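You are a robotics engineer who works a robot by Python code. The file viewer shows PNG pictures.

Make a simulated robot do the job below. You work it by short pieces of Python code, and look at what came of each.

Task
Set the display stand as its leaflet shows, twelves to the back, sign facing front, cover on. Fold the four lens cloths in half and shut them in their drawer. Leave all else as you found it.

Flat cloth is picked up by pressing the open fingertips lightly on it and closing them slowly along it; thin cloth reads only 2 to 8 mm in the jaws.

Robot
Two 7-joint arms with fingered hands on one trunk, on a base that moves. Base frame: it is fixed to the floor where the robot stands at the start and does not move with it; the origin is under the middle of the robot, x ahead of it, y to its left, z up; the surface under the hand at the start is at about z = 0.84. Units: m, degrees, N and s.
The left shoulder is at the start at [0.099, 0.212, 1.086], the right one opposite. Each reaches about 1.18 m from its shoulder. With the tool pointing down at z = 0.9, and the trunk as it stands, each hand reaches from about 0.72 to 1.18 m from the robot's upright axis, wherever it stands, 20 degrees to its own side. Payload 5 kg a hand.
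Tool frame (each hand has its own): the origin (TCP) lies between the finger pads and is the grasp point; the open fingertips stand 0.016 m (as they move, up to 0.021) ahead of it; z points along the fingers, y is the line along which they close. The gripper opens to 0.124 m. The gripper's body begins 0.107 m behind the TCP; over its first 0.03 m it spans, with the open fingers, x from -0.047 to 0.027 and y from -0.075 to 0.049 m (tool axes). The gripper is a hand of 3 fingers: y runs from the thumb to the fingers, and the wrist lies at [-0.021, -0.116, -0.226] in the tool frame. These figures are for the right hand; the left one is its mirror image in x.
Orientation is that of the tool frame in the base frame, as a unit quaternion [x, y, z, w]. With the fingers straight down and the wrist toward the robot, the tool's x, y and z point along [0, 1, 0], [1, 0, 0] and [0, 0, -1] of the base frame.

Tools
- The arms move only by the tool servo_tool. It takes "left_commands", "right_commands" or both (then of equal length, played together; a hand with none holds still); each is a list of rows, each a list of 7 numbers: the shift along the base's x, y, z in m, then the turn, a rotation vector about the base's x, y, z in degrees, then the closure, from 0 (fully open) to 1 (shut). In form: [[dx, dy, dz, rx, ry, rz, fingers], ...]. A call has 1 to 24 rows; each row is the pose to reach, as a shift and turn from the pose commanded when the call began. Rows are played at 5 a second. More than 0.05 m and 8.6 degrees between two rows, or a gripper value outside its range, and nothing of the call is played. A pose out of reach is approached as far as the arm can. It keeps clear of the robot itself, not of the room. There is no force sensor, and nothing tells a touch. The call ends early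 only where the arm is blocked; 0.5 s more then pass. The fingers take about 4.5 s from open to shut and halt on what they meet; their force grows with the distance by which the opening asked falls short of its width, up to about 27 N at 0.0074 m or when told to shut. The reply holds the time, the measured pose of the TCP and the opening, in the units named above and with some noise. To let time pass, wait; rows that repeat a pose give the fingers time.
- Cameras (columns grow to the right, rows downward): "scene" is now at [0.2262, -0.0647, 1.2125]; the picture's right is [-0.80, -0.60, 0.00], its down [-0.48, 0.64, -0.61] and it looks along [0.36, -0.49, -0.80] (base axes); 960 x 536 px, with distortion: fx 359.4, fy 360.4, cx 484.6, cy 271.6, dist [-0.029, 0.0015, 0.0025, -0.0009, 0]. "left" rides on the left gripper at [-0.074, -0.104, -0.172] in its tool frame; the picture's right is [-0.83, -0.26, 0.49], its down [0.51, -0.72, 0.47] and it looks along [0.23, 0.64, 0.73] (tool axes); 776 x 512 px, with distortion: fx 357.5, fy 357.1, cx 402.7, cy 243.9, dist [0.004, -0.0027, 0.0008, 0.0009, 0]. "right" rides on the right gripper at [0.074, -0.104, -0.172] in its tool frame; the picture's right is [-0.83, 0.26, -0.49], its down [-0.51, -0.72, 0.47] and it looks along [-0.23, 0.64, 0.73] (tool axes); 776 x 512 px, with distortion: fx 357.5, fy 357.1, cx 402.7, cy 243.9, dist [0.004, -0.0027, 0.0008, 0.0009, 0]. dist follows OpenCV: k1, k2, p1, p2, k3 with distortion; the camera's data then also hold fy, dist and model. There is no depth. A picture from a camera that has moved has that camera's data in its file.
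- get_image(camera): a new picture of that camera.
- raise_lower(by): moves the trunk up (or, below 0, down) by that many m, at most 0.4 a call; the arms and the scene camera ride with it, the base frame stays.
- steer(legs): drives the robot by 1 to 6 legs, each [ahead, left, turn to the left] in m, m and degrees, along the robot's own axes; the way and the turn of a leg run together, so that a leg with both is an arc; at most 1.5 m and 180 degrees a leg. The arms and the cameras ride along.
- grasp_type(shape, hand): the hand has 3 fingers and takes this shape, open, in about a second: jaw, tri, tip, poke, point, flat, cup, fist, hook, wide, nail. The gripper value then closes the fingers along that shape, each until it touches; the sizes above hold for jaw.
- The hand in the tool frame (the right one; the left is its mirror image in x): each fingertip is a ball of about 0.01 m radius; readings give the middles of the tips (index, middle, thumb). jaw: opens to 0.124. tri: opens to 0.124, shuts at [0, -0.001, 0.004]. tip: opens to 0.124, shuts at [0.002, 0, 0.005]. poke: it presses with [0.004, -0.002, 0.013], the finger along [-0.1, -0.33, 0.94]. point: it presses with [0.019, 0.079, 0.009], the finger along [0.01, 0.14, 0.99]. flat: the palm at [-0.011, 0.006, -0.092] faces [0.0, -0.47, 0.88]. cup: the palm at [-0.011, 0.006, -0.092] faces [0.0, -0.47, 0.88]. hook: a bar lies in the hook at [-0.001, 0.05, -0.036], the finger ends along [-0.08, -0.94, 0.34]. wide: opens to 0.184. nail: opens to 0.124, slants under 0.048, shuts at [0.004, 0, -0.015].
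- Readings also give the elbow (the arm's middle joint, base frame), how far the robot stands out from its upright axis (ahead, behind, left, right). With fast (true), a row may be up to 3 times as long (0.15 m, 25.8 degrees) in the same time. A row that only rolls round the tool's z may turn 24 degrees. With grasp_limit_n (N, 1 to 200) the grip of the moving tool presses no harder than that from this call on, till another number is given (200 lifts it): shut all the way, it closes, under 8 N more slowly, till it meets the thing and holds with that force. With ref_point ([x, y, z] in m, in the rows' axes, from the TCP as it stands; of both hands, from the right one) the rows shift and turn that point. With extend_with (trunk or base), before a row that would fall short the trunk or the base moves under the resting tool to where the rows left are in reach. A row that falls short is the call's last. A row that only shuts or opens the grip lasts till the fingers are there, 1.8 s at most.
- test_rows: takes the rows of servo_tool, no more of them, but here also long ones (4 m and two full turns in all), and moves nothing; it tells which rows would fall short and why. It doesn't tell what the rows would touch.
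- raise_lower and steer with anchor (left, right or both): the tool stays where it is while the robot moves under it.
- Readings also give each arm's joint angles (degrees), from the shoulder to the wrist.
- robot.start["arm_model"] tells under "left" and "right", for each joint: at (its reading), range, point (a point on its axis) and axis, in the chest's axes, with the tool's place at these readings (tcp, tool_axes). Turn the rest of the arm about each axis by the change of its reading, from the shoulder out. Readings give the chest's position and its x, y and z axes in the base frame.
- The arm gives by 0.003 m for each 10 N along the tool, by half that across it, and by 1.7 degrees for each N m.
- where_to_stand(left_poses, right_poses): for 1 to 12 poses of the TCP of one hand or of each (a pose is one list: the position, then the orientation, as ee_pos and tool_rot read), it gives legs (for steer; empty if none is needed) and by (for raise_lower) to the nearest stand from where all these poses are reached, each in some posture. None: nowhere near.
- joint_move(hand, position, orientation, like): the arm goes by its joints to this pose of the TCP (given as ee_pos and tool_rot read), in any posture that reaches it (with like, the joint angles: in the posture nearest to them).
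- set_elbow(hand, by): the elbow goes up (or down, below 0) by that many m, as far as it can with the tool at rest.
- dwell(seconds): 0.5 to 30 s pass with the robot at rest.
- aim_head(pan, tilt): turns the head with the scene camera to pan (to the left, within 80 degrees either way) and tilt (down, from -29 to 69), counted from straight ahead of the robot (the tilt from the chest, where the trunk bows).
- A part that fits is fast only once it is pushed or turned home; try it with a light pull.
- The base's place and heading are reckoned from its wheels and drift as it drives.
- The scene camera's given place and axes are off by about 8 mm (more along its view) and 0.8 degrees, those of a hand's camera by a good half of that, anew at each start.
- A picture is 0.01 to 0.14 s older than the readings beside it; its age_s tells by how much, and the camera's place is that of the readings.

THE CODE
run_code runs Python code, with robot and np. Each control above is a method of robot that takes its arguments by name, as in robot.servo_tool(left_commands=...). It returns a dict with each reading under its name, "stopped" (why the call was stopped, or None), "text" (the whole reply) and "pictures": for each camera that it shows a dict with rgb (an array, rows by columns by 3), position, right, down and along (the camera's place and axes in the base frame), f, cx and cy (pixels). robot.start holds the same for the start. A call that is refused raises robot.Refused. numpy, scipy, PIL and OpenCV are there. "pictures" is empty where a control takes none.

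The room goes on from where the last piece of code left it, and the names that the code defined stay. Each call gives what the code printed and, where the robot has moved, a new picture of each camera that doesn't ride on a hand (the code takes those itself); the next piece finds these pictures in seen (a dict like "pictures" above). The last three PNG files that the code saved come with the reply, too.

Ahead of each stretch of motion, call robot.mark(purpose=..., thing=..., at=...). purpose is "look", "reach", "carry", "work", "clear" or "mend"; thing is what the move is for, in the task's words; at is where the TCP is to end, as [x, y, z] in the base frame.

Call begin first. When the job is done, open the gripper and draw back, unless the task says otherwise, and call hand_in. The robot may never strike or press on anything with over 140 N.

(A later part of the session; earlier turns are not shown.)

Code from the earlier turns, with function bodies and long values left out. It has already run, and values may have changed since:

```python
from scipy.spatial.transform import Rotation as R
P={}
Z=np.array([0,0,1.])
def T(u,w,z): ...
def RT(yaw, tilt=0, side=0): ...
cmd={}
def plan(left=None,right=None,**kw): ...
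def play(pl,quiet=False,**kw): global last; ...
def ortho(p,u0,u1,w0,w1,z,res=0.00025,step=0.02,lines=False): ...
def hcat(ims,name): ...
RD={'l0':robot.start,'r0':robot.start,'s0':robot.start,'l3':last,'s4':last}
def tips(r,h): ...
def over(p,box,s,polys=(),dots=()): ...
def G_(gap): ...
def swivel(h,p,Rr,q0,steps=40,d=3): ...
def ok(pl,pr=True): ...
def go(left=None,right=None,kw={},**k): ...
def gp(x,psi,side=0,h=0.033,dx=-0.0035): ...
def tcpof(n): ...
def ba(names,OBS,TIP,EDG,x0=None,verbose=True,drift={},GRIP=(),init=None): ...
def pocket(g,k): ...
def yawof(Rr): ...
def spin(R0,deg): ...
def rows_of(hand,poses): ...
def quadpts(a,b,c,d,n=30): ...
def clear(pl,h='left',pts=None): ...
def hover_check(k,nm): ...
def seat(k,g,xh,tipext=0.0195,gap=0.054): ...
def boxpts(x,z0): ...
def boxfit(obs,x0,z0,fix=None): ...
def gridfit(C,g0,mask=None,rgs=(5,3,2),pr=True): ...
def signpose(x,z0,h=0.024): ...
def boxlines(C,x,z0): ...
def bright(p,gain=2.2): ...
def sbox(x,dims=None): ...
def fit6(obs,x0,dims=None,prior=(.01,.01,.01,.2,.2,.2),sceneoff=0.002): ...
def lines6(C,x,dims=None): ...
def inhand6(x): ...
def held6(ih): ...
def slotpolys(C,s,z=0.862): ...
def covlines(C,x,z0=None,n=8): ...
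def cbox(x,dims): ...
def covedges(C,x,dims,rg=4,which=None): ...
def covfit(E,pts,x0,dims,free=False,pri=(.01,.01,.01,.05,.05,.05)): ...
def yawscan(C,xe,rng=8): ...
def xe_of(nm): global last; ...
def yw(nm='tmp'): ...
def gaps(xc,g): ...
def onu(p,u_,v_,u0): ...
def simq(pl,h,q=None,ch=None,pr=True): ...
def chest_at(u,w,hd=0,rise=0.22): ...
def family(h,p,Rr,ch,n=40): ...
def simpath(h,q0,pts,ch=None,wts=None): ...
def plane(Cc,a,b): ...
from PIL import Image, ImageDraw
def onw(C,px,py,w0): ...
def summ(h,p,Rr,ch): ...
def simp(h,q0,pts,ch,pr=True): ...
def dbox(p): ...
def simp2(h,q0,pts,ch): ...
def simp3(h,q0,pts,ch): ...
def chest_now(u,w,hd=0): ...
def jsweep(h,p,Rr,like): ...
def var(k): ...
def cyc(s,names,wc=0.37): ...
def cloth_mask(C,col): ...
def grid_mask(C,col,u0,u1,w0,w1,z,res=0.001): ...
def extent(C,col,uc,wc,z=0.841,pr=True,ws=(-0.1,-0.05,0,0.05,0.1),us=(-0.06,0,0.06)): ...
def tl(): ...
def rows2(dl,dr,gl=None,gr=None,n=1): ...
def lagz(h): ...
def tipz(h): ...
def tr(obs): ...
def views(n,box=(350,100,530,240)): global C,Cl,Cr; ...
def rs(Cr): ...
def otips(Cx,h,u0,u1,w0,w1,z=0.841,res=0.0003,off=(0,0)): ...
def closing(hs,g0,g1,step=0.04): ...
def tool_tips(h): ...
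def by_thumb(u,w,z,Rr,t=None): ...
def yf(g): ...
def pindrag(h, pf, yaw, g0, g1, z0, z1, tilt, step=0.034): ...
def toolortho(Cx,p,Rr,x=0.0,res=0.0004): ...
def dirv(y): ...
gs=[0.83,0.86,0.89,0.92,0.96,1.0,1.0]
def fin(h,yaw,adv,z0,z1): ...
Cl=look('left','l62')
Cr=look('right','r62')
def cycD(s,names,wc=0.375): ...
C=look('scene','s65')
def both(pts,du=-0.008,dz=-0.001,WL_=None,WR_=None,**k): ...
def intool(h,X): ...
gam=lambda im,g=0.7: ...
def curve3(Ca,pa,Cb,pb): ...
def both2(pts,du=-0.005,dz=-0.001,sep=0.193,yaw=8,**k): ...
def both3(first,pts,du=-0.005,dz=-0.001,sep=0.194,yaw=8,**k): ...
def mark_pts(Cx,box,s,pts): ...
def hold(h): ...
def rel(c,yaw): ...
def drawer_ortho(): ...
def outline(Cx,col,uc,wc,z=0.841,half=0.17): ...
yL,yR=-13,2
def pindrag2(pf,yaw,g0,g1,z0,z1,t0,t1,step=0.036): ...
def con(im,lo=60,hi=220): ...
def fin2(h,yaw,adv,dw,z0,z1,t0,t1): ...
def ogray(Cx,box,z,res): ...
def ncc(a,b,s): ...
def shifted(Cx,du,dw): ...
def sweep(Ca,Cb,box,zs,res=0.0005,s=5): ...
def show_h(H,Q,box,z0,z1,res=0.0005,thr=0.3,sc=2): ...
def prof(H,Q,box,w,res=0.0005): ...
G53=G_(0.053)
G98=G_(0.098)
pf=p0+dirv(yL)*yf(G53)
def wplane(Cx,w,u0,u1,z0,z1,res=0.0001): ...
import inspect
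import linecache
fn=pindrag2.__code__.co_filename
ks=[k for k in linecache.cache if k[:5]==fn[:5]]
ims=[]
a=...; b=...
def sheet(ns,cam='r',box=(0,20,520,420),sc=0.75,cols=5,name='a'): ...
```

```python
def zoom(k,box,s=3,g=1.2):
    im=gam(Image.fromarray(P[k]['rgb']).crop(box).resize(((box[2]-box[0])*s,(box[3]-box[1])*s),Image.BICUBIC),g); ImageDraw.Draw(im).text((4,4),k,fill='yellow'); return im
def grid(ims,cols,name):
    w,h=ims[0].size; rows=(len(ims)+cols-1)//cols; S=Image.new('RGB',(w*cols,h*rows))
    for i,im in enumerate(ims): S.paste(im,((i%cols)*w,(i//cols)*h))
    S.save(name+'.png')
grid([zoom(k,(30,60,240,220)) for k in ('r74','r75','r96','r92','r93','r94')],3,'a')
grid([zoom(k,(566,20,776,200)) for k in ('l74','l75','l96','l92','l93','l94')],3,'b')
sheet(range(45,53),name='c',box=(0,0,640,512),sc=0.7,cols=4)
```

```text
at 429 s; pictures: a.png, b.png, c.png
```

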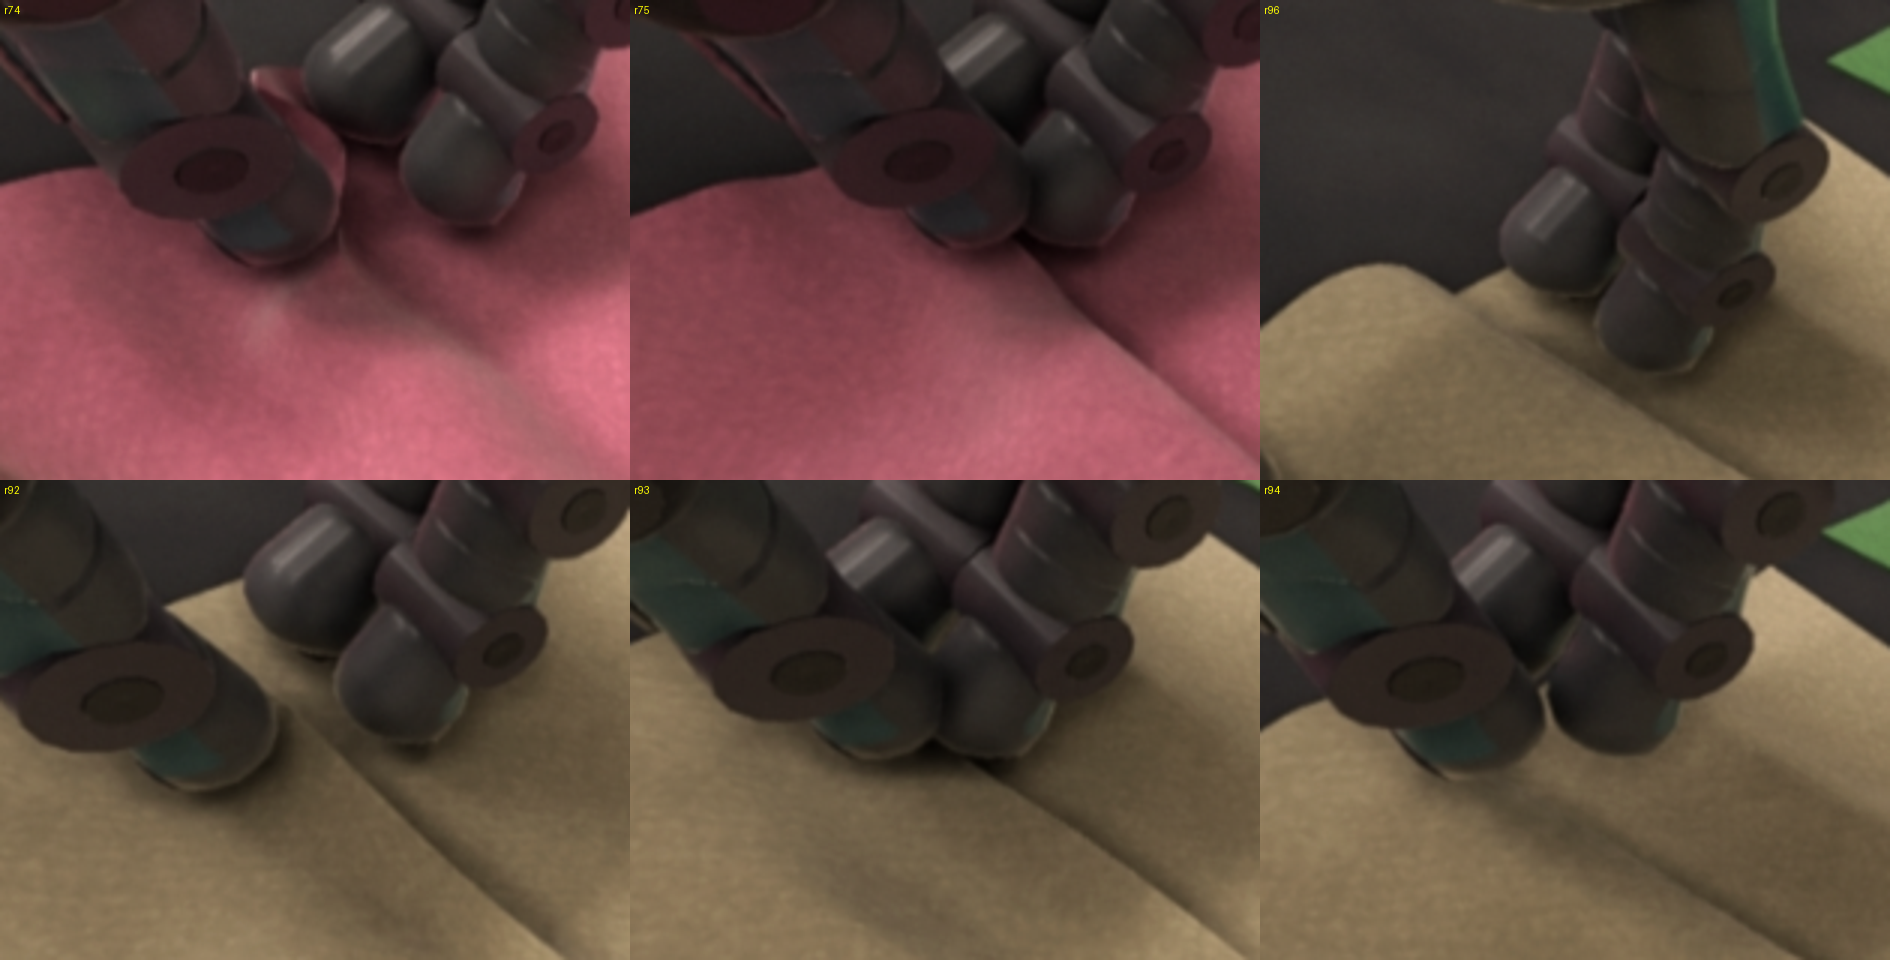

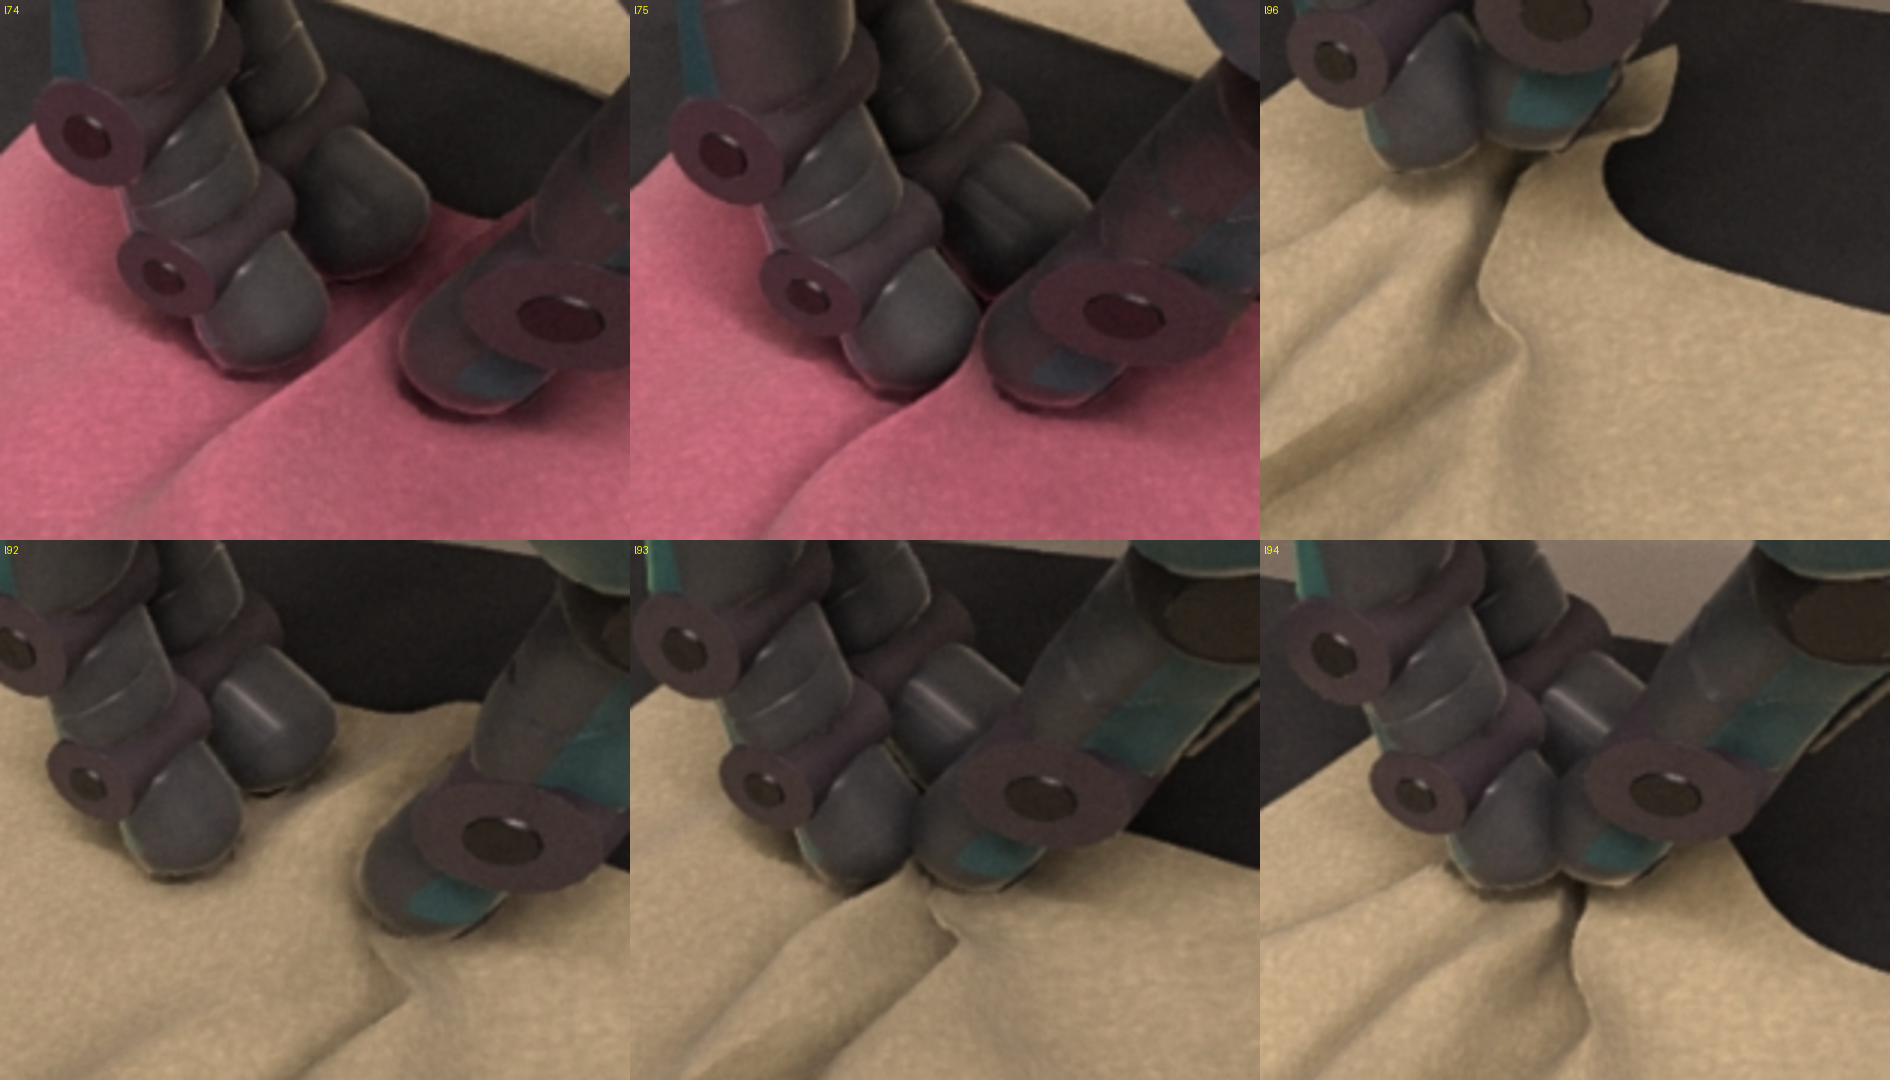

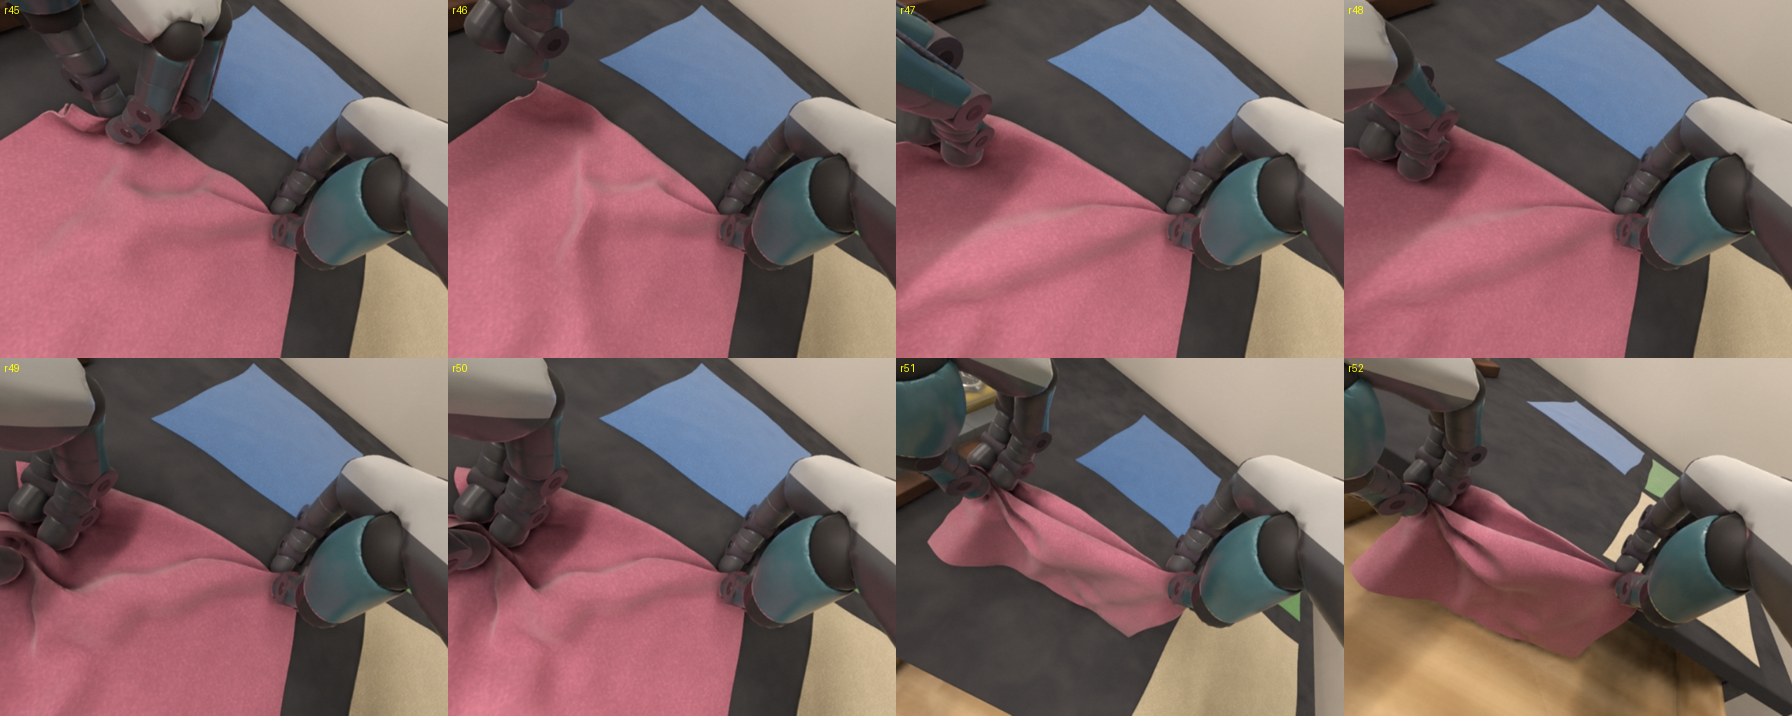

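```python
for n in list(range(38,51))+list(range(59,64))+[73,74,75,91,92,93,94,95,96]:
    k='r%d'%n
    if k not in RD: continue
    r=RD[k]; s=k+' '
    for h in ('left','right'):
        t=tips(r,h); tt=np.array(r[h+'_fingertips']); Rr=R.from_quat(r[h+'_tool_rot']); y=Rr.apply([0,1,0]); x=Rr.apply([1,0,0])
        s+='| %s z %.4f gap %.4f tilt %4.1f side %4.1f zI,M,T %s toolz %s '%(h[0],r[h+'_ee_pos'][2],r[h+'_finger_gap'],np.degrees(np.arcsin(y[2])),np.degrees(np.arcsin(x[2])),np.round((t[:,2]-0.84)*1000,1),np.round(tt[:,2]*1000,1))
    print(s)
sheet(range(37,45),name='c',box=(0,0,776,512),sc=0.6,cols=4)
```

```text
r38 | l z 0.8551 gap 0.0432 tilt  0.8 side  0.2 zI,M,T [10.4 10.6 12.3] toolz [5.1 5.  2.4] | r z 0.8717 gap 0.0086 tilt  0.2 side -0.3 zI,M,T [27.5 28.7 30.9] toolz [4.2 3.1 0.8] 
r39 | l z 0.8536 gap 0.0169 tilt  0.9 side  0.3 zI,M,T [ 9.2 10.8 12.2] toolz [4.6 3.1 1.2] | r z 0.8724 gap 0.0086 tilt  0.1 side -0.4 zI,M,T [28.2 29.4 31.6] toolz [4.2 3.1 0.8] 
r40 | l z 0.8537 gap 0.0068 tilt  0.9 side  0.1 zI,M,T [10.  12.1 12.7] toolz [3.9 1.8 0.9] | r z 0.8721 gap 0.0086 tilt  0.1 side -0.4 zI,M,T [27.9 29.1 31.3] toolz [4.2 3.1 0.8] 
r41 | l z 0.8777 gap 0.0018 tilt  0.9 side  0.3 zI,M,T [32.3 34.8 35.5] toolz [5.5 3.1 2.1] | r z 0.8721 gap 0.0086 tilt  0.1 side -0.4 zI,M,T [27.9 29.1 31.3] toolz [4.2 3.1 0.8] 
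r42 | l z 1.0844 gap 0.0014 tilt -0.1 side -0.2 zI,M,T [239.9 241.2 242.1] toolz [4.5 3.1 2.3] | r z 1.0851 gap 0.0065 tilt  6.1 side -0.3 zI,M,T [242.3 242.8 243.2] toolz [4.1 3.4 1.2] 
r43 | l z 0.8679 gap 0.0011 tilt  0.1 side -0.1 zI,M,T [23.4 26.3 26.5] toolz [4.5 1.6 1.4] | r z 0.8684 gap 0.0058 tilt  0.2 side -0.1 zI,M,T [24.3 25.1 27.2] toolz [4.1 3.4 1.2] 
r44 | l z 1.0482 gap 0.0007 tilt  0.0 side  0.0 zI,M,T [202.6 206.7 206.6] toolz [5.6 1.5 1.6] | r z 1.0328 gap 0.0058 tilt  4.9 side -0.0 zI,M,T [189.8 190.2 191.1] toolz [4.1 3.4 1.2] 
r45 | l z 0.8640 gap 0.0007 tilt  0.1 side -0.1 zI,M,T [18.4 20.9 22.4] toolz [5.6 3.1 1.6] | r z 0.8628 gap 0.0058 tilt  0.1 side -0.1 zI,M,T [18.7 19.4 21.6] toolz [4.1 3.4 1.2] 
r46 | l z 0.9151 gap 0.0698 tilt  0.2 side -0.1 zI,M,T [70.9 69.6 71.2] toolz [4.4 5.6 3.7] | r z 0.8633 gap 0.0058 tilt -0.1 side -0.1 zI,M,T [19.2 19.9 22.1] toolz [4.1 3.4 1.2] 
r47 | l z 0.8642 gap 0.0713 tilt 11.9 side -0.3 zI,M,T [29.3 27.9 11. ] toolz [4.4 5.6 3.4] | r z 0.8633 gap 0.0058 tilt -0.1 side -0.1 zI,M,T [19.2 19.9 22.1] toolz [4.1 3.4 1.2] 
r48 | l z 0.8548 gap 0.0713 tilt  0.7 side  0.0 zI,M,T [11.   9.8 10.2] toolz [4.4 5.6 4. ] | r z 0.8629 gap 0.0058 tilt -0.1 side -0.1 zI,M,T [18.8 19.5 21.7] toolz [4.1 3.4 1.2] 
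r49 | l z 0.8532 gap 0.0266 tilt  0.9 side  0.1 zI,M,T [10.8  9.5 12.3] toolz [2.7 4.1 0.7] | r z 0.8637 gap 0.0058 tilt -0.1 side -0.1 zI,M,T [19.6 20.3 22.5] toolz [4.1 3.4 1.2] 
r50 | l z 0.8534 gap 0.0122 tilt  1.0 side -0.0 zI,M,T [ 9.4  9.7 11.9] toolz [4.2 4.  1.4] | r z 0.8635 gap 0.0058 tilt -0.1 side -0.1 zI,M,T [19.4 20.1 22.3] toolz [4.1 3.4 1.2] 
r59 | l z 0.8663 gap 0.0464 tilt 19.7 side  0.2 zI,M,T [32.4 33.5 11.9] toolz [5.2 4.4 3.5] | r z 0.8543 gap 0.0479 tilt  0.7 side -0.3 zI,M,T [ 9.5  9.8 10.4] toolz [5.1 5.  3.5] 
r60 | l z 0.8655 gap 0.0464 tilt 18.2 side -0.2 zI,M,T [30.7 31.7 11.3] toolz [5.2 4.4 3.9] | r z 0.8541 gap 0.0482 tilt  0.7 side -0.3 zI,M,T [ 9.3  9.6 10.1] toolz [5.1 5.  3.6] 
r61 | l z 0.8546 gap 0.0252 tilt  0.9 side  0.1 zI,M,T [10.4 10.4 10.8] toolz [4.5 4.6 3.5] | r z 0.8527 gap 0.0155 tilt  0.9 side -0.4 zI,M,T [8.6 8.9 9.7] toolz [4.3 4.2 2.8] 
r62 | l z 0.8526 gap 0.0083 tilt  0.8 side -0.0 zI,M,T [ 9.3 10.2 11.7] toolz [3.5 2.5 0.8] | r z 0.8525 gap 0.0058 tilt  0.7 side -0.2 zI,M,T [ 8.  10.  10.4] toolz [4.6 2.7 2. ] 
r63 | l z 0.8753 gap 0.0068 tilt  0.8 side  0.1 zI,M,T [31.4 32.7 34.4] toolz [4.  2.8 0.8] | r z 0.8742 gap 0.0043 tilt  0.8 side -0.3 zI,M,T [29.7 31.3 31.4] toolz [4.6 3.1 2.7] 
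r73 | l z 0.8730 gap 0.0428 tilt  0.8 side -0.1 zI,M,T [27.8 28.8 28.6] toolz [5.6 4.6 3.9] | r z 0.8738 gap 0.0428 tilt  0.8 side  0.1 zI,M,T [28.7 28.8 29.6] toolz [5.6 5.4 3.7] 
r74 | l z 0.8539 gap 0.0173 tilt  0.8 side -0.1 zI,M,T [10.2 10.6 11.8] toolz [3.9 3.5 1.9] | r z 0.8530 gap 0.0166 tilt  1.0 side  0.2 zI,M,T [ 9.   8.5 11.5] toolz [4.3 4.7 1.3] 
r75 | l z 0.8528 gap 0.0079 tilt  0.8 side -0.1 zI,M,T [10.1 10.  12.7] toolz [2.8 2.9 0. ] | r z 0.8519 gap 0.0079 tilt  0.8 side  0.2 zI,M,T [ 9.6  9.  10.8] toolz [2.5 3.  1. ] 
r91 | l z 0.8724 gap 0.0551 tilt  0.7 side  0.1 zI,M,T [28.5 27.8 28.7] toolz [4.4 5.1 3.2] | r z 0.8740 gap 0.0540 tilt  0.8 side  0.1 zI,M,T [29.8 29.5 28.1] toolz [4.7 5.  5.3] 
r92 | l z 0.8525 gap 0.0216 tilt  1.9 side -0.3 zI,M,T [ 9.3  8.9 11.1] toolz [3.8 4.2 0.9] | r z 0.8531 gap 0.0256 tilt  1.9 side -0.2 zI,M,T [ 8.6 10.1  9.9] toolz [5.2 3.8 2.5] 
r93 | l z 0.8515 gap 0.0068 tilt  5.0 side  0.2 zI,M,T [ 8.8  9.7 11. ] toolz [3.5 2.6 0.2] | r z 0.8527 gap 0.0086 tilt  5.2 side -0.1 zI,M,T [10.  10.4 11.5] toolz [3.7 3.4 0.7] 
r94 | l z 0.8751 gap 0.0000 tilt  5.0 side  0.2 zI,M,T [31.  31.9 31.6] toolz [5.  3.9 2.7] | r z 0.8752 gap 0.0050 tilt  5.2 side -0.1 zI,M,T [32.2 33.5 34.7] toolz [3.8 2.6 0.2] 
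r95 | l z 0.8547 gap 0.0518 tilt  1.5 side  0.2 zI,M,T [10.1 11.4 10.4] toolz [5.5 4.3 3.3] | r z 0.8873 gap 0.0000 tilt  1.3 side  0.2 zI,M,T [41.5 42.7 43.1] toolz [6.  4.7 4.1] 
r96 | l z 0.8547 gap 0.0518 tilt  1.5 side  0.2 zI,M,T [10.1 11.4 10.4] toolz [5.5 4.3 3.3] | r z 0.8873 gap 0.0000 tilt  1.3 side  0.2 zI,M,T [41.5 42.7 43.1] toolz [6.  4.7 4.1]
at 429 s; pictures: c.png
```

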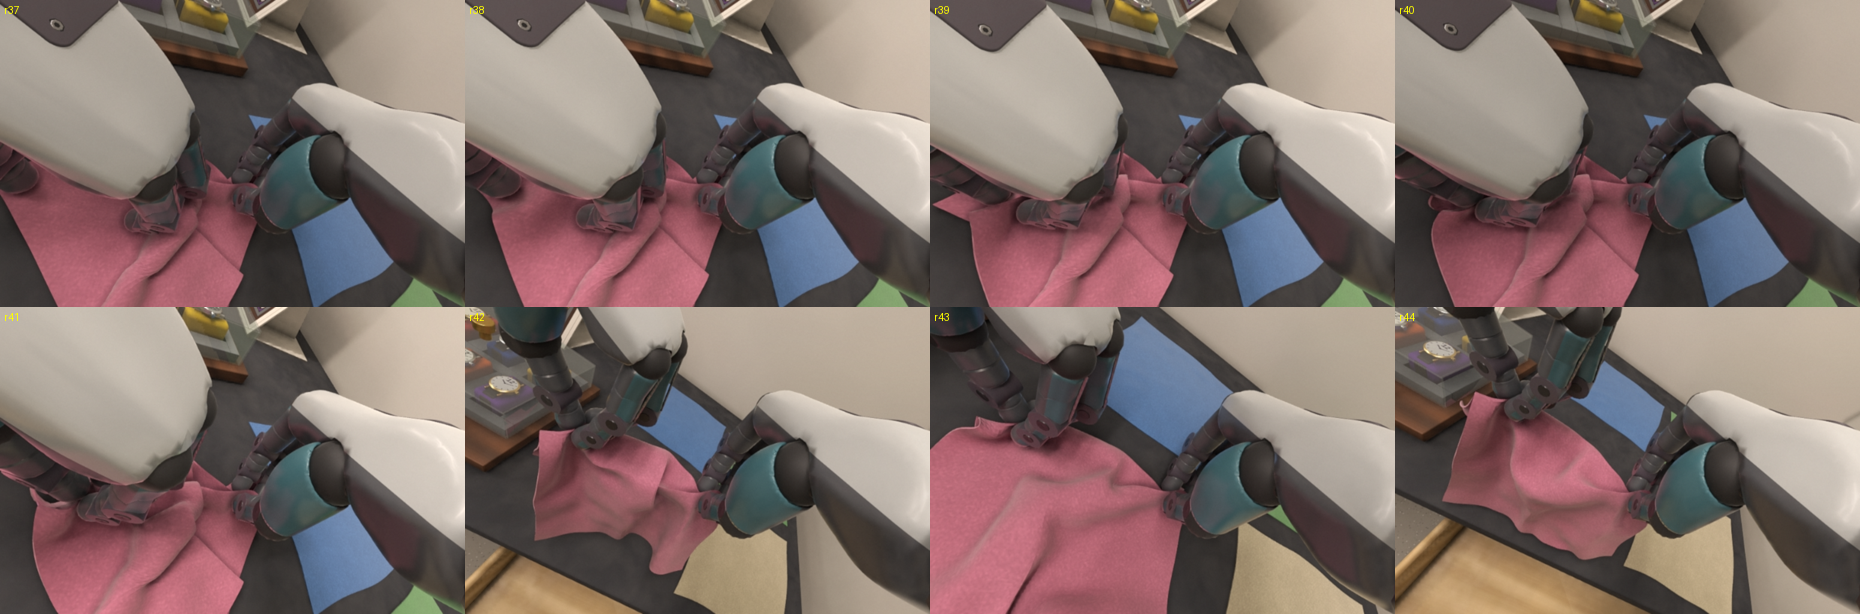

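```python
def spread(pf,yaw,g0,g1,z,t0,t1,n):
    out=[]
    for i in range(1,n+1):
        s=i/n; g=g0+(g1-g0)*s; p=np.array(pf)-dirv(yaw)*yf(g)
        out.append((T(p[0],p[1],z),RT(yaw,t0+(t1-t0)*s),g))
    return out
G66=G_(0.066)
pR=np.array([0.1545,0.069]); print(yf(G66))
pl=plan(None,[dict(p=T(*pR,0.882),R=RT(yR,0.6),g=0.62,n=5),dict(p=T(*pR,0.868),g=G66,n=3),dict(p=T(*pR,0.8505),n=2.5)],smooth=0.3)
print(len(pl['right']),ok(pl))
robot.mark(purpose='mend',thing='cream lens cloth',at=[float(x) for x in pl['right'][-1][0]])
play(pl,quiet=True); tl()
pfR=pR+dirv(yR)*yf(G66)
L=spread(pf,yL,G53,G98,0.8525,1.5,1.0,10); Rr=spread(pfR,yR,G66,0.02,0.8503,0.6,1.0,10)
pl={'left':L+L[-1:],'right':Rr+Rr[-1:]}
print(ok(pl))
play(pl,quiet=True); tl()
views(97,(440,60,680,220))
hcat([ortho(Cl,-0.02,0.32,0.0,0.33,0.842,res=0.0005),ortho(rs(Cr),-0.02,0.32,0.0,0.33,0.842,res=0.0005)],'b')
```

```text
0.04187078313253012
12 True
left lag mm [0.1 1.8 3.4] z 0.8549 gap 0.0533 rot [ 0.1 -0.1 -0.2] tips [[0.1857, 0.2421, 0.8503], [0.1914, 0.2669, 0.8516], [0.117, 0.2674, 0.8503]]
right lag mm [-0.7  0.   3.4] z 0.8539 gap 0.0634 rot [-0.3 -0.   0. ] tips [[0.1956, 0.0796, 0.8505], [0.1958, 0.0553, 0.8492], [0.1122, 0.0676, 0.8501]]
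True
left lag mm [0.1 1.8 0.9] z 0.8534 gap 0.0986 rot [ 0.1 -0.1 -0.2] tips [[0.1853, 0.2427, 0.8491], [0.1903, 0.2669, 0.8491], [0.069, 0.2781, 0.8495]]
right lag mm [-0.2  0.2  2. ] z 0.8523 gap 0.1145 rot [-0.2  0.2  0. ] tips [[0.1956, 0.0796, 0.8501], [0.1969, 0.0545, 0.8481], [0.0517, 0.0655, 0.8498]]
at 437 s; pictures: scene, a.png, b.png
```

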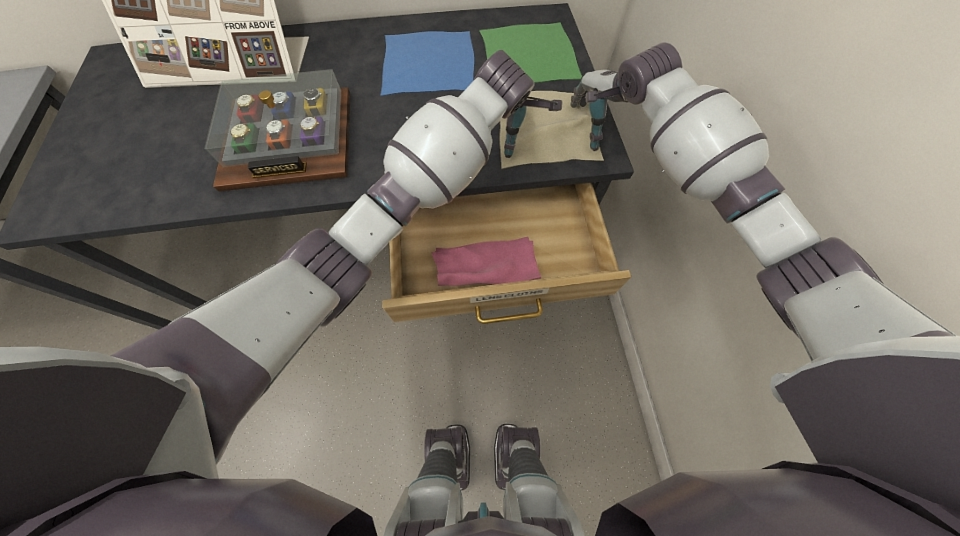

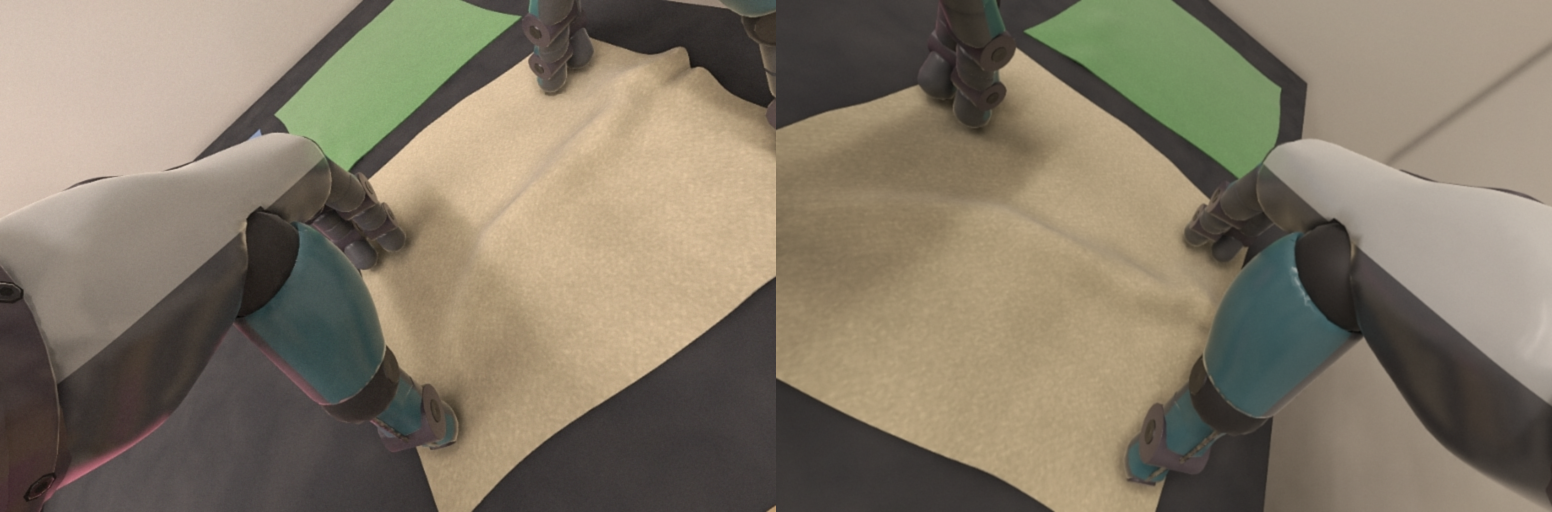

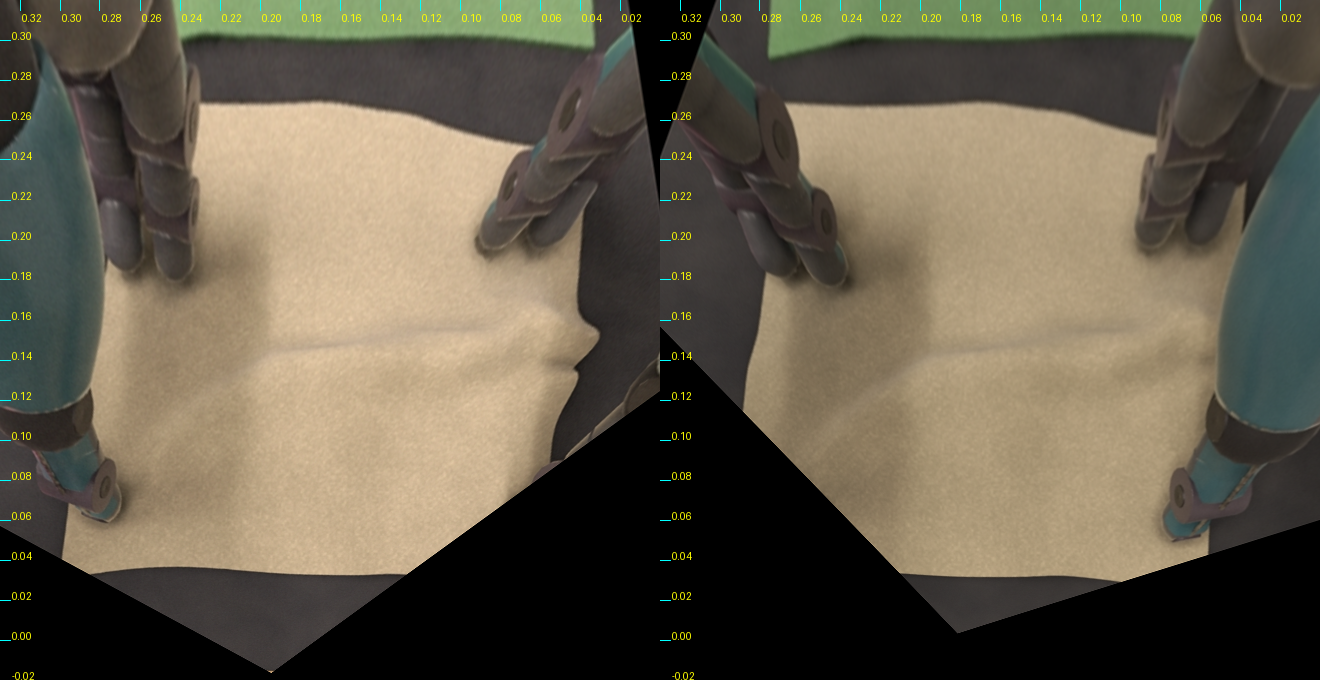

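```python
box=(0.02,0.28,0.02,0.31)
H,Q=sweep(Cl,rs(Cr),box,np.arange(0.836,0.875,0.001),s=7)
show_h(H,Q,box,0.838,0.862).save('a.png')
for w in (0.07,0.09,0.12,0.15,0.18,0.21,0.24): prof(H,Q,box,w)
gam(over(Cl,(560,20,776,180),5),1.2).save('b.png')
for Cx in (C,Cl,rs(Cr)): extent(Cx,'cream',0.145,0.167,ws=(-0.1,-0.08,-0.05,0,0.05,0.08,0.1),us=(-0.06,-0.03,0,0.03))
hcat([ortho(C,-0.02,0.32,0.0,0.33,0.842,res=0.0005)],'c')
```

```text
w 0.07 0.03:- 0.04:- 0.05:- 0.06:- 0.07:- 0.08:- 0.09:3 0.10:-1 0.11:2 0.12:5 0.13:5 0.14:8 0.15:16 0.16:14 0.17:8 0.18:5 0.19:3 0.20:35 0.21:29 0.22:-3 0.23:- 0.24:- 0.25:- 0.26:- 0.27:-
w 0.09 0.03:- 0.04:- 0.05:- 0.06:- 0.07:14 0.08:-2 0.09:-1 0.10:0 0.11:2 0.12:2 0.13:3 0.14:15 0.15:14 0.16:6 0.17:4 0.18:2 0.19:0 0.20:-1 0.21:- 0.22:- 0.23:- 0.24:- 0.25:0 0.26:-4 0.27:-4
w 0.12 0.03:- 0.04:- 0.05:- 0.06:-2 0.07:-2 0.08:-2 0.09:-1 0.10:-1 0.11:-1 0.12:1 0.13:14 0.14:15 0.15:8 0.16:2 0.17:1 0.18:1 0.19:2 0.20:2 0.21:2 0.22:3 0.23:4 0.24:4 0.25:4 0.26:0 0.27:0
w 0.15 0.03:13 0.04:11 0.05:- 0.06:- 0.07:- 0.08:-1 0.09:-1 0.10:-1 0.11:0 0.12:3 0.13:14 0.14:15 0.15:4 0.16:2 0.17:1 0.18:2 0.19:2 0.20:2 0.21:3 0.22:3 0.23:3 0.24:4 0.25:5 0.26:3 0.27:2
w 0.18 0.03:13 0.04:14 0.05:- 0.06:- 0.07:- 0.08:- 0.09:- 0.10:- 0.11:- 0.12:35 0.13:24 0.14:13 0.15:2 0.16:1 0.17:2 0.18:2 0.19:2 0.20:3 0.21:3 0.22:3 0.23:24 0.24:18 0.25:13 0.26:6 0.27:4
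w 0.21 0.03:11 0.04:7 0.05:- 0.06:- 0.07:- 0.08:- 0.09:- 0.10:- 0.11:- 0.12:- 0.13:- 0.14:- 0.15:- 0.16:- 0.17:22 0.18:- 0.19:5 0.20:- 0.21:35 0.22:30 0.23:24 0.24:18 0.25:16 0.26:13 0.27:17
w 0.24 0.03:- 0.04:- 0.05:- 0.06:- 0.07:- 0.08:- 0.09:- 0.10:- 0.11:- 0.12:- 0.13:- 0.14:- 0.15:- 0.16:- 0.17:14 0.18:-2 0.19:16 0.20:- 0.21:- 0.22:- 0.23:- 0.24:- 0.25:- 0.26:- 0.27:-
  u front/back at w [0.067 0.087 0.117 0.167 0.217 0.247 0.267] [[0.0215, 0.1855], [0.0245, 0.2545], [0.0315, 0.2665], [0.0295, 0.2735], [0.0335, 0.1795], [0.0345, 0.1195], [0.0345, 0.1845]] 
  w right/left [[0.0705, 0.2955], [0.0615, 0.2925], [0.0525, 0.2875], [0.0475, 0.2825]]
  u front/back at w [0.067 0.087 0.117 0.167 0.217 0.247 0.267] [[nan, 0.2495], [nan, 0.2535], [nan, 0.2625], [0.0325, 0.2705], [0.0355, 0.2705], [0.0365, 0.1755], [0.0355, 0.1815]] 
  w right/left [[0.0605, 0.2725], [0.0485, 0.2845], [0.0355, 0.2825], [0.0415, 0.2795]]
  u front/back at w [0.067 0.087 0.117 0.167 0.217 0.247 0.267] [[nan, 0.1915], [nan, 0.2535], [0.0315, 0.2625], [0.0315, 0.2705], [nan, 0.2685], [0.0725, 0.2695], [nan, 0.2695]] 
  w right/left [[0.0735, nan], [0.0575, nan], [0.0515, 0.2845], [0.0465, 0.2795]]
at 437 s; pictures: a.png, b.png, c.png
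```

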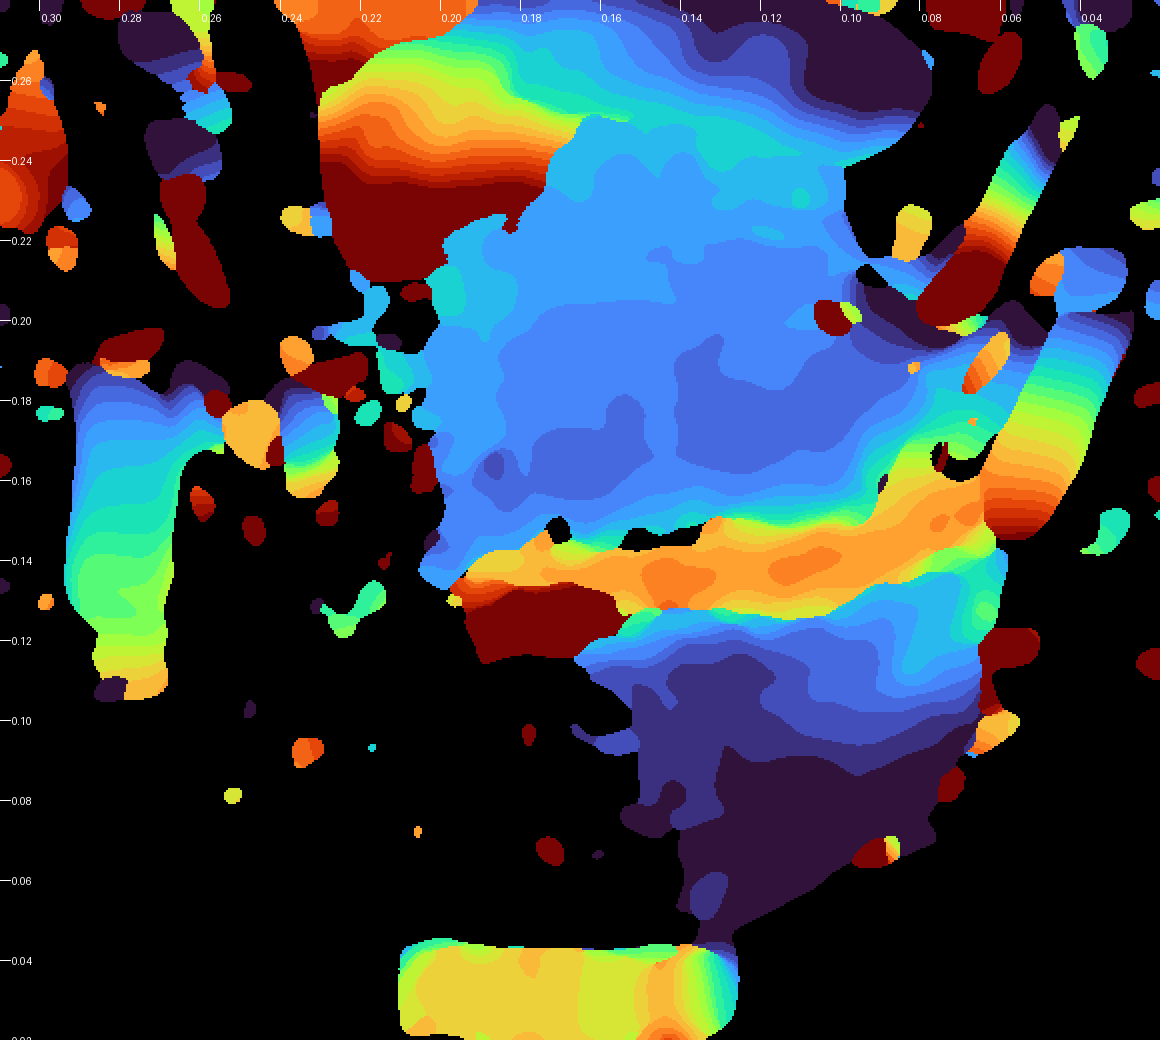

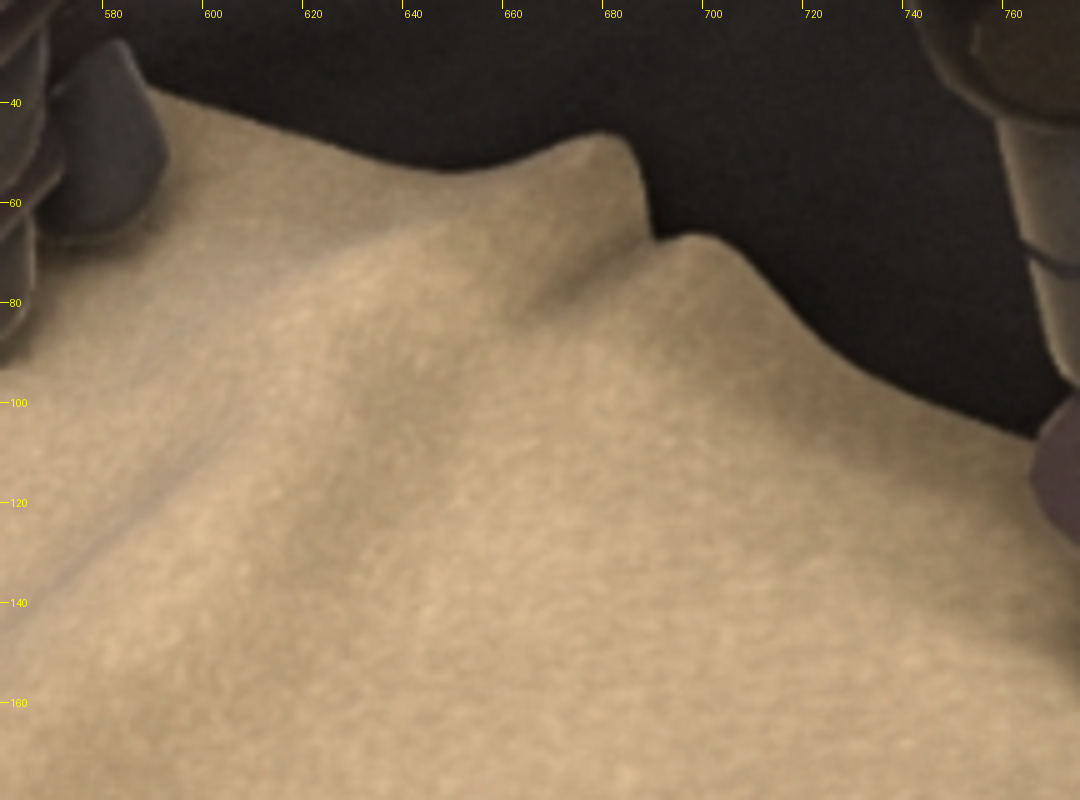

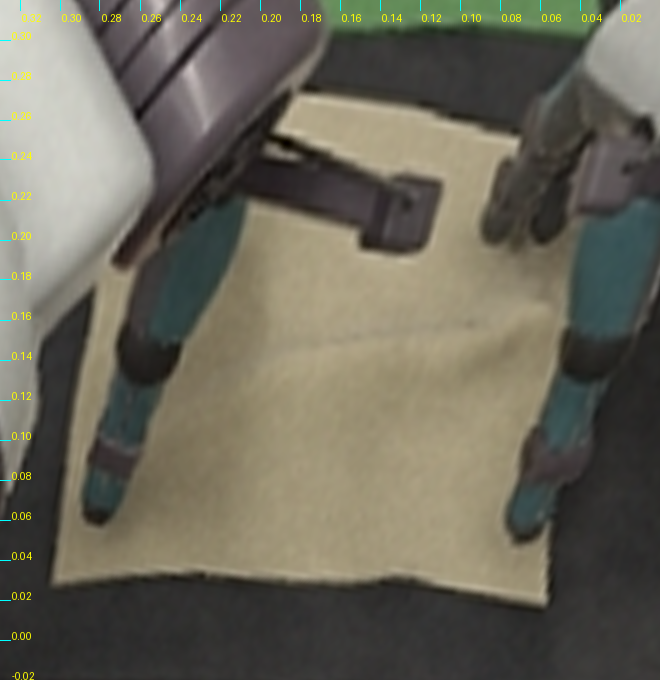

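```python
G76=G_(0.076); print(G76,yf(G76))
yL,yR=-11,2
pL=np.array([0.1515,0.2615]); pR=np.array([0.1335,0.079])
cl,cr=cmd['left'][0],cmd['right'][0]
zL,zR=0.8520,0.8503
pl=plan([dict(p=cl+0.012*Z,n=2),dict(p=T(*pL,0.866),R=RT(yL,0.6),g=G76,n=6),dict(p=T(*pL,zL),n=2.5)],
        [dict(p=cr+0.014*Z,n=2),dict(p=T(*pR,0.867),R=RT(yR,0.5),g=G76,n=8),dict(p=T(*pR,zR),n=2.5)],smooth=0.4)
print(len(pl['left']),ok(pl))
assert ok(pl)
robot.mark(purpose='reach',thing='cream lens cloth',at=[float(x) for x in pl['left'][-1][0]])
play(pl,quiet=True,grasp_limit_n=16); tl()
def sym(p,yaw,g0,g1,z0,z1,t0,t1,step=0.03):
    n=max(1,int(round(abs(g1-g0)/step))); return [(T(p[0],p[1],z0+(z1-z0)*i/n),RT(yaw,t0+(t1-t0)*i/n),g0+(g1-g0)*i/n) for i in range(1,n+1)]
pl={'left':sym(pL,yL,G76,0.70,zL,zL-0.0003,0.6,0.8),'right':sym(pR,yR,G76,0.70,zR,zR-0.0003,0.5,0.8)}
play(pl,quiet=True); tl()
views(98,(440,60,680,220))
grid([zoom('r98',(0,30,280,240)),zoom('l98',(496,10,776,220))],2,'b')
```

```text
0.3895582329317269 0.04719898642187799
14 True
left lag mm [-1.   1.4  2.2] z 0.8542 gap 0.0767 rot [ 0.2  0.1 -0.1] tips [[0.1953, 0.2451, 0.8489], [0.1996, 0.2696, 0.8496], [0.1037, 0.2719, 0.8495]]
right lag mm [-0.6  0.4  3.5] z 0.8538 gap 0.0749 rot [-0.3 -0.1  0. ] tips [[0.179, 0.09, 0.8497], [0.1817, 0.065, 0.8493], [0.0846, 0.0779, 0.8493]]
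left lag mm [0.  0.9 2.6] z 0.8543 gap 0.0338 rot [ 0.1  0.  -0.1] tips [[0.1773, 0.2482, 0.8501], [0.182, 0.2724, 0.8495], [0.1262, 0.2677, 0.8507]]
right lag mm [-0.1  0.   2.8] z 0.8528 gap 0.027 rot [-0.2  0.   0. ] tips [[0.1543, 0.0883, 0.8493], [0.1577, 0.0645, 0.8499], [0.1135, 0.0785, 0.8507]]
at 445 s; pictures: scene, a.png, b.png
```

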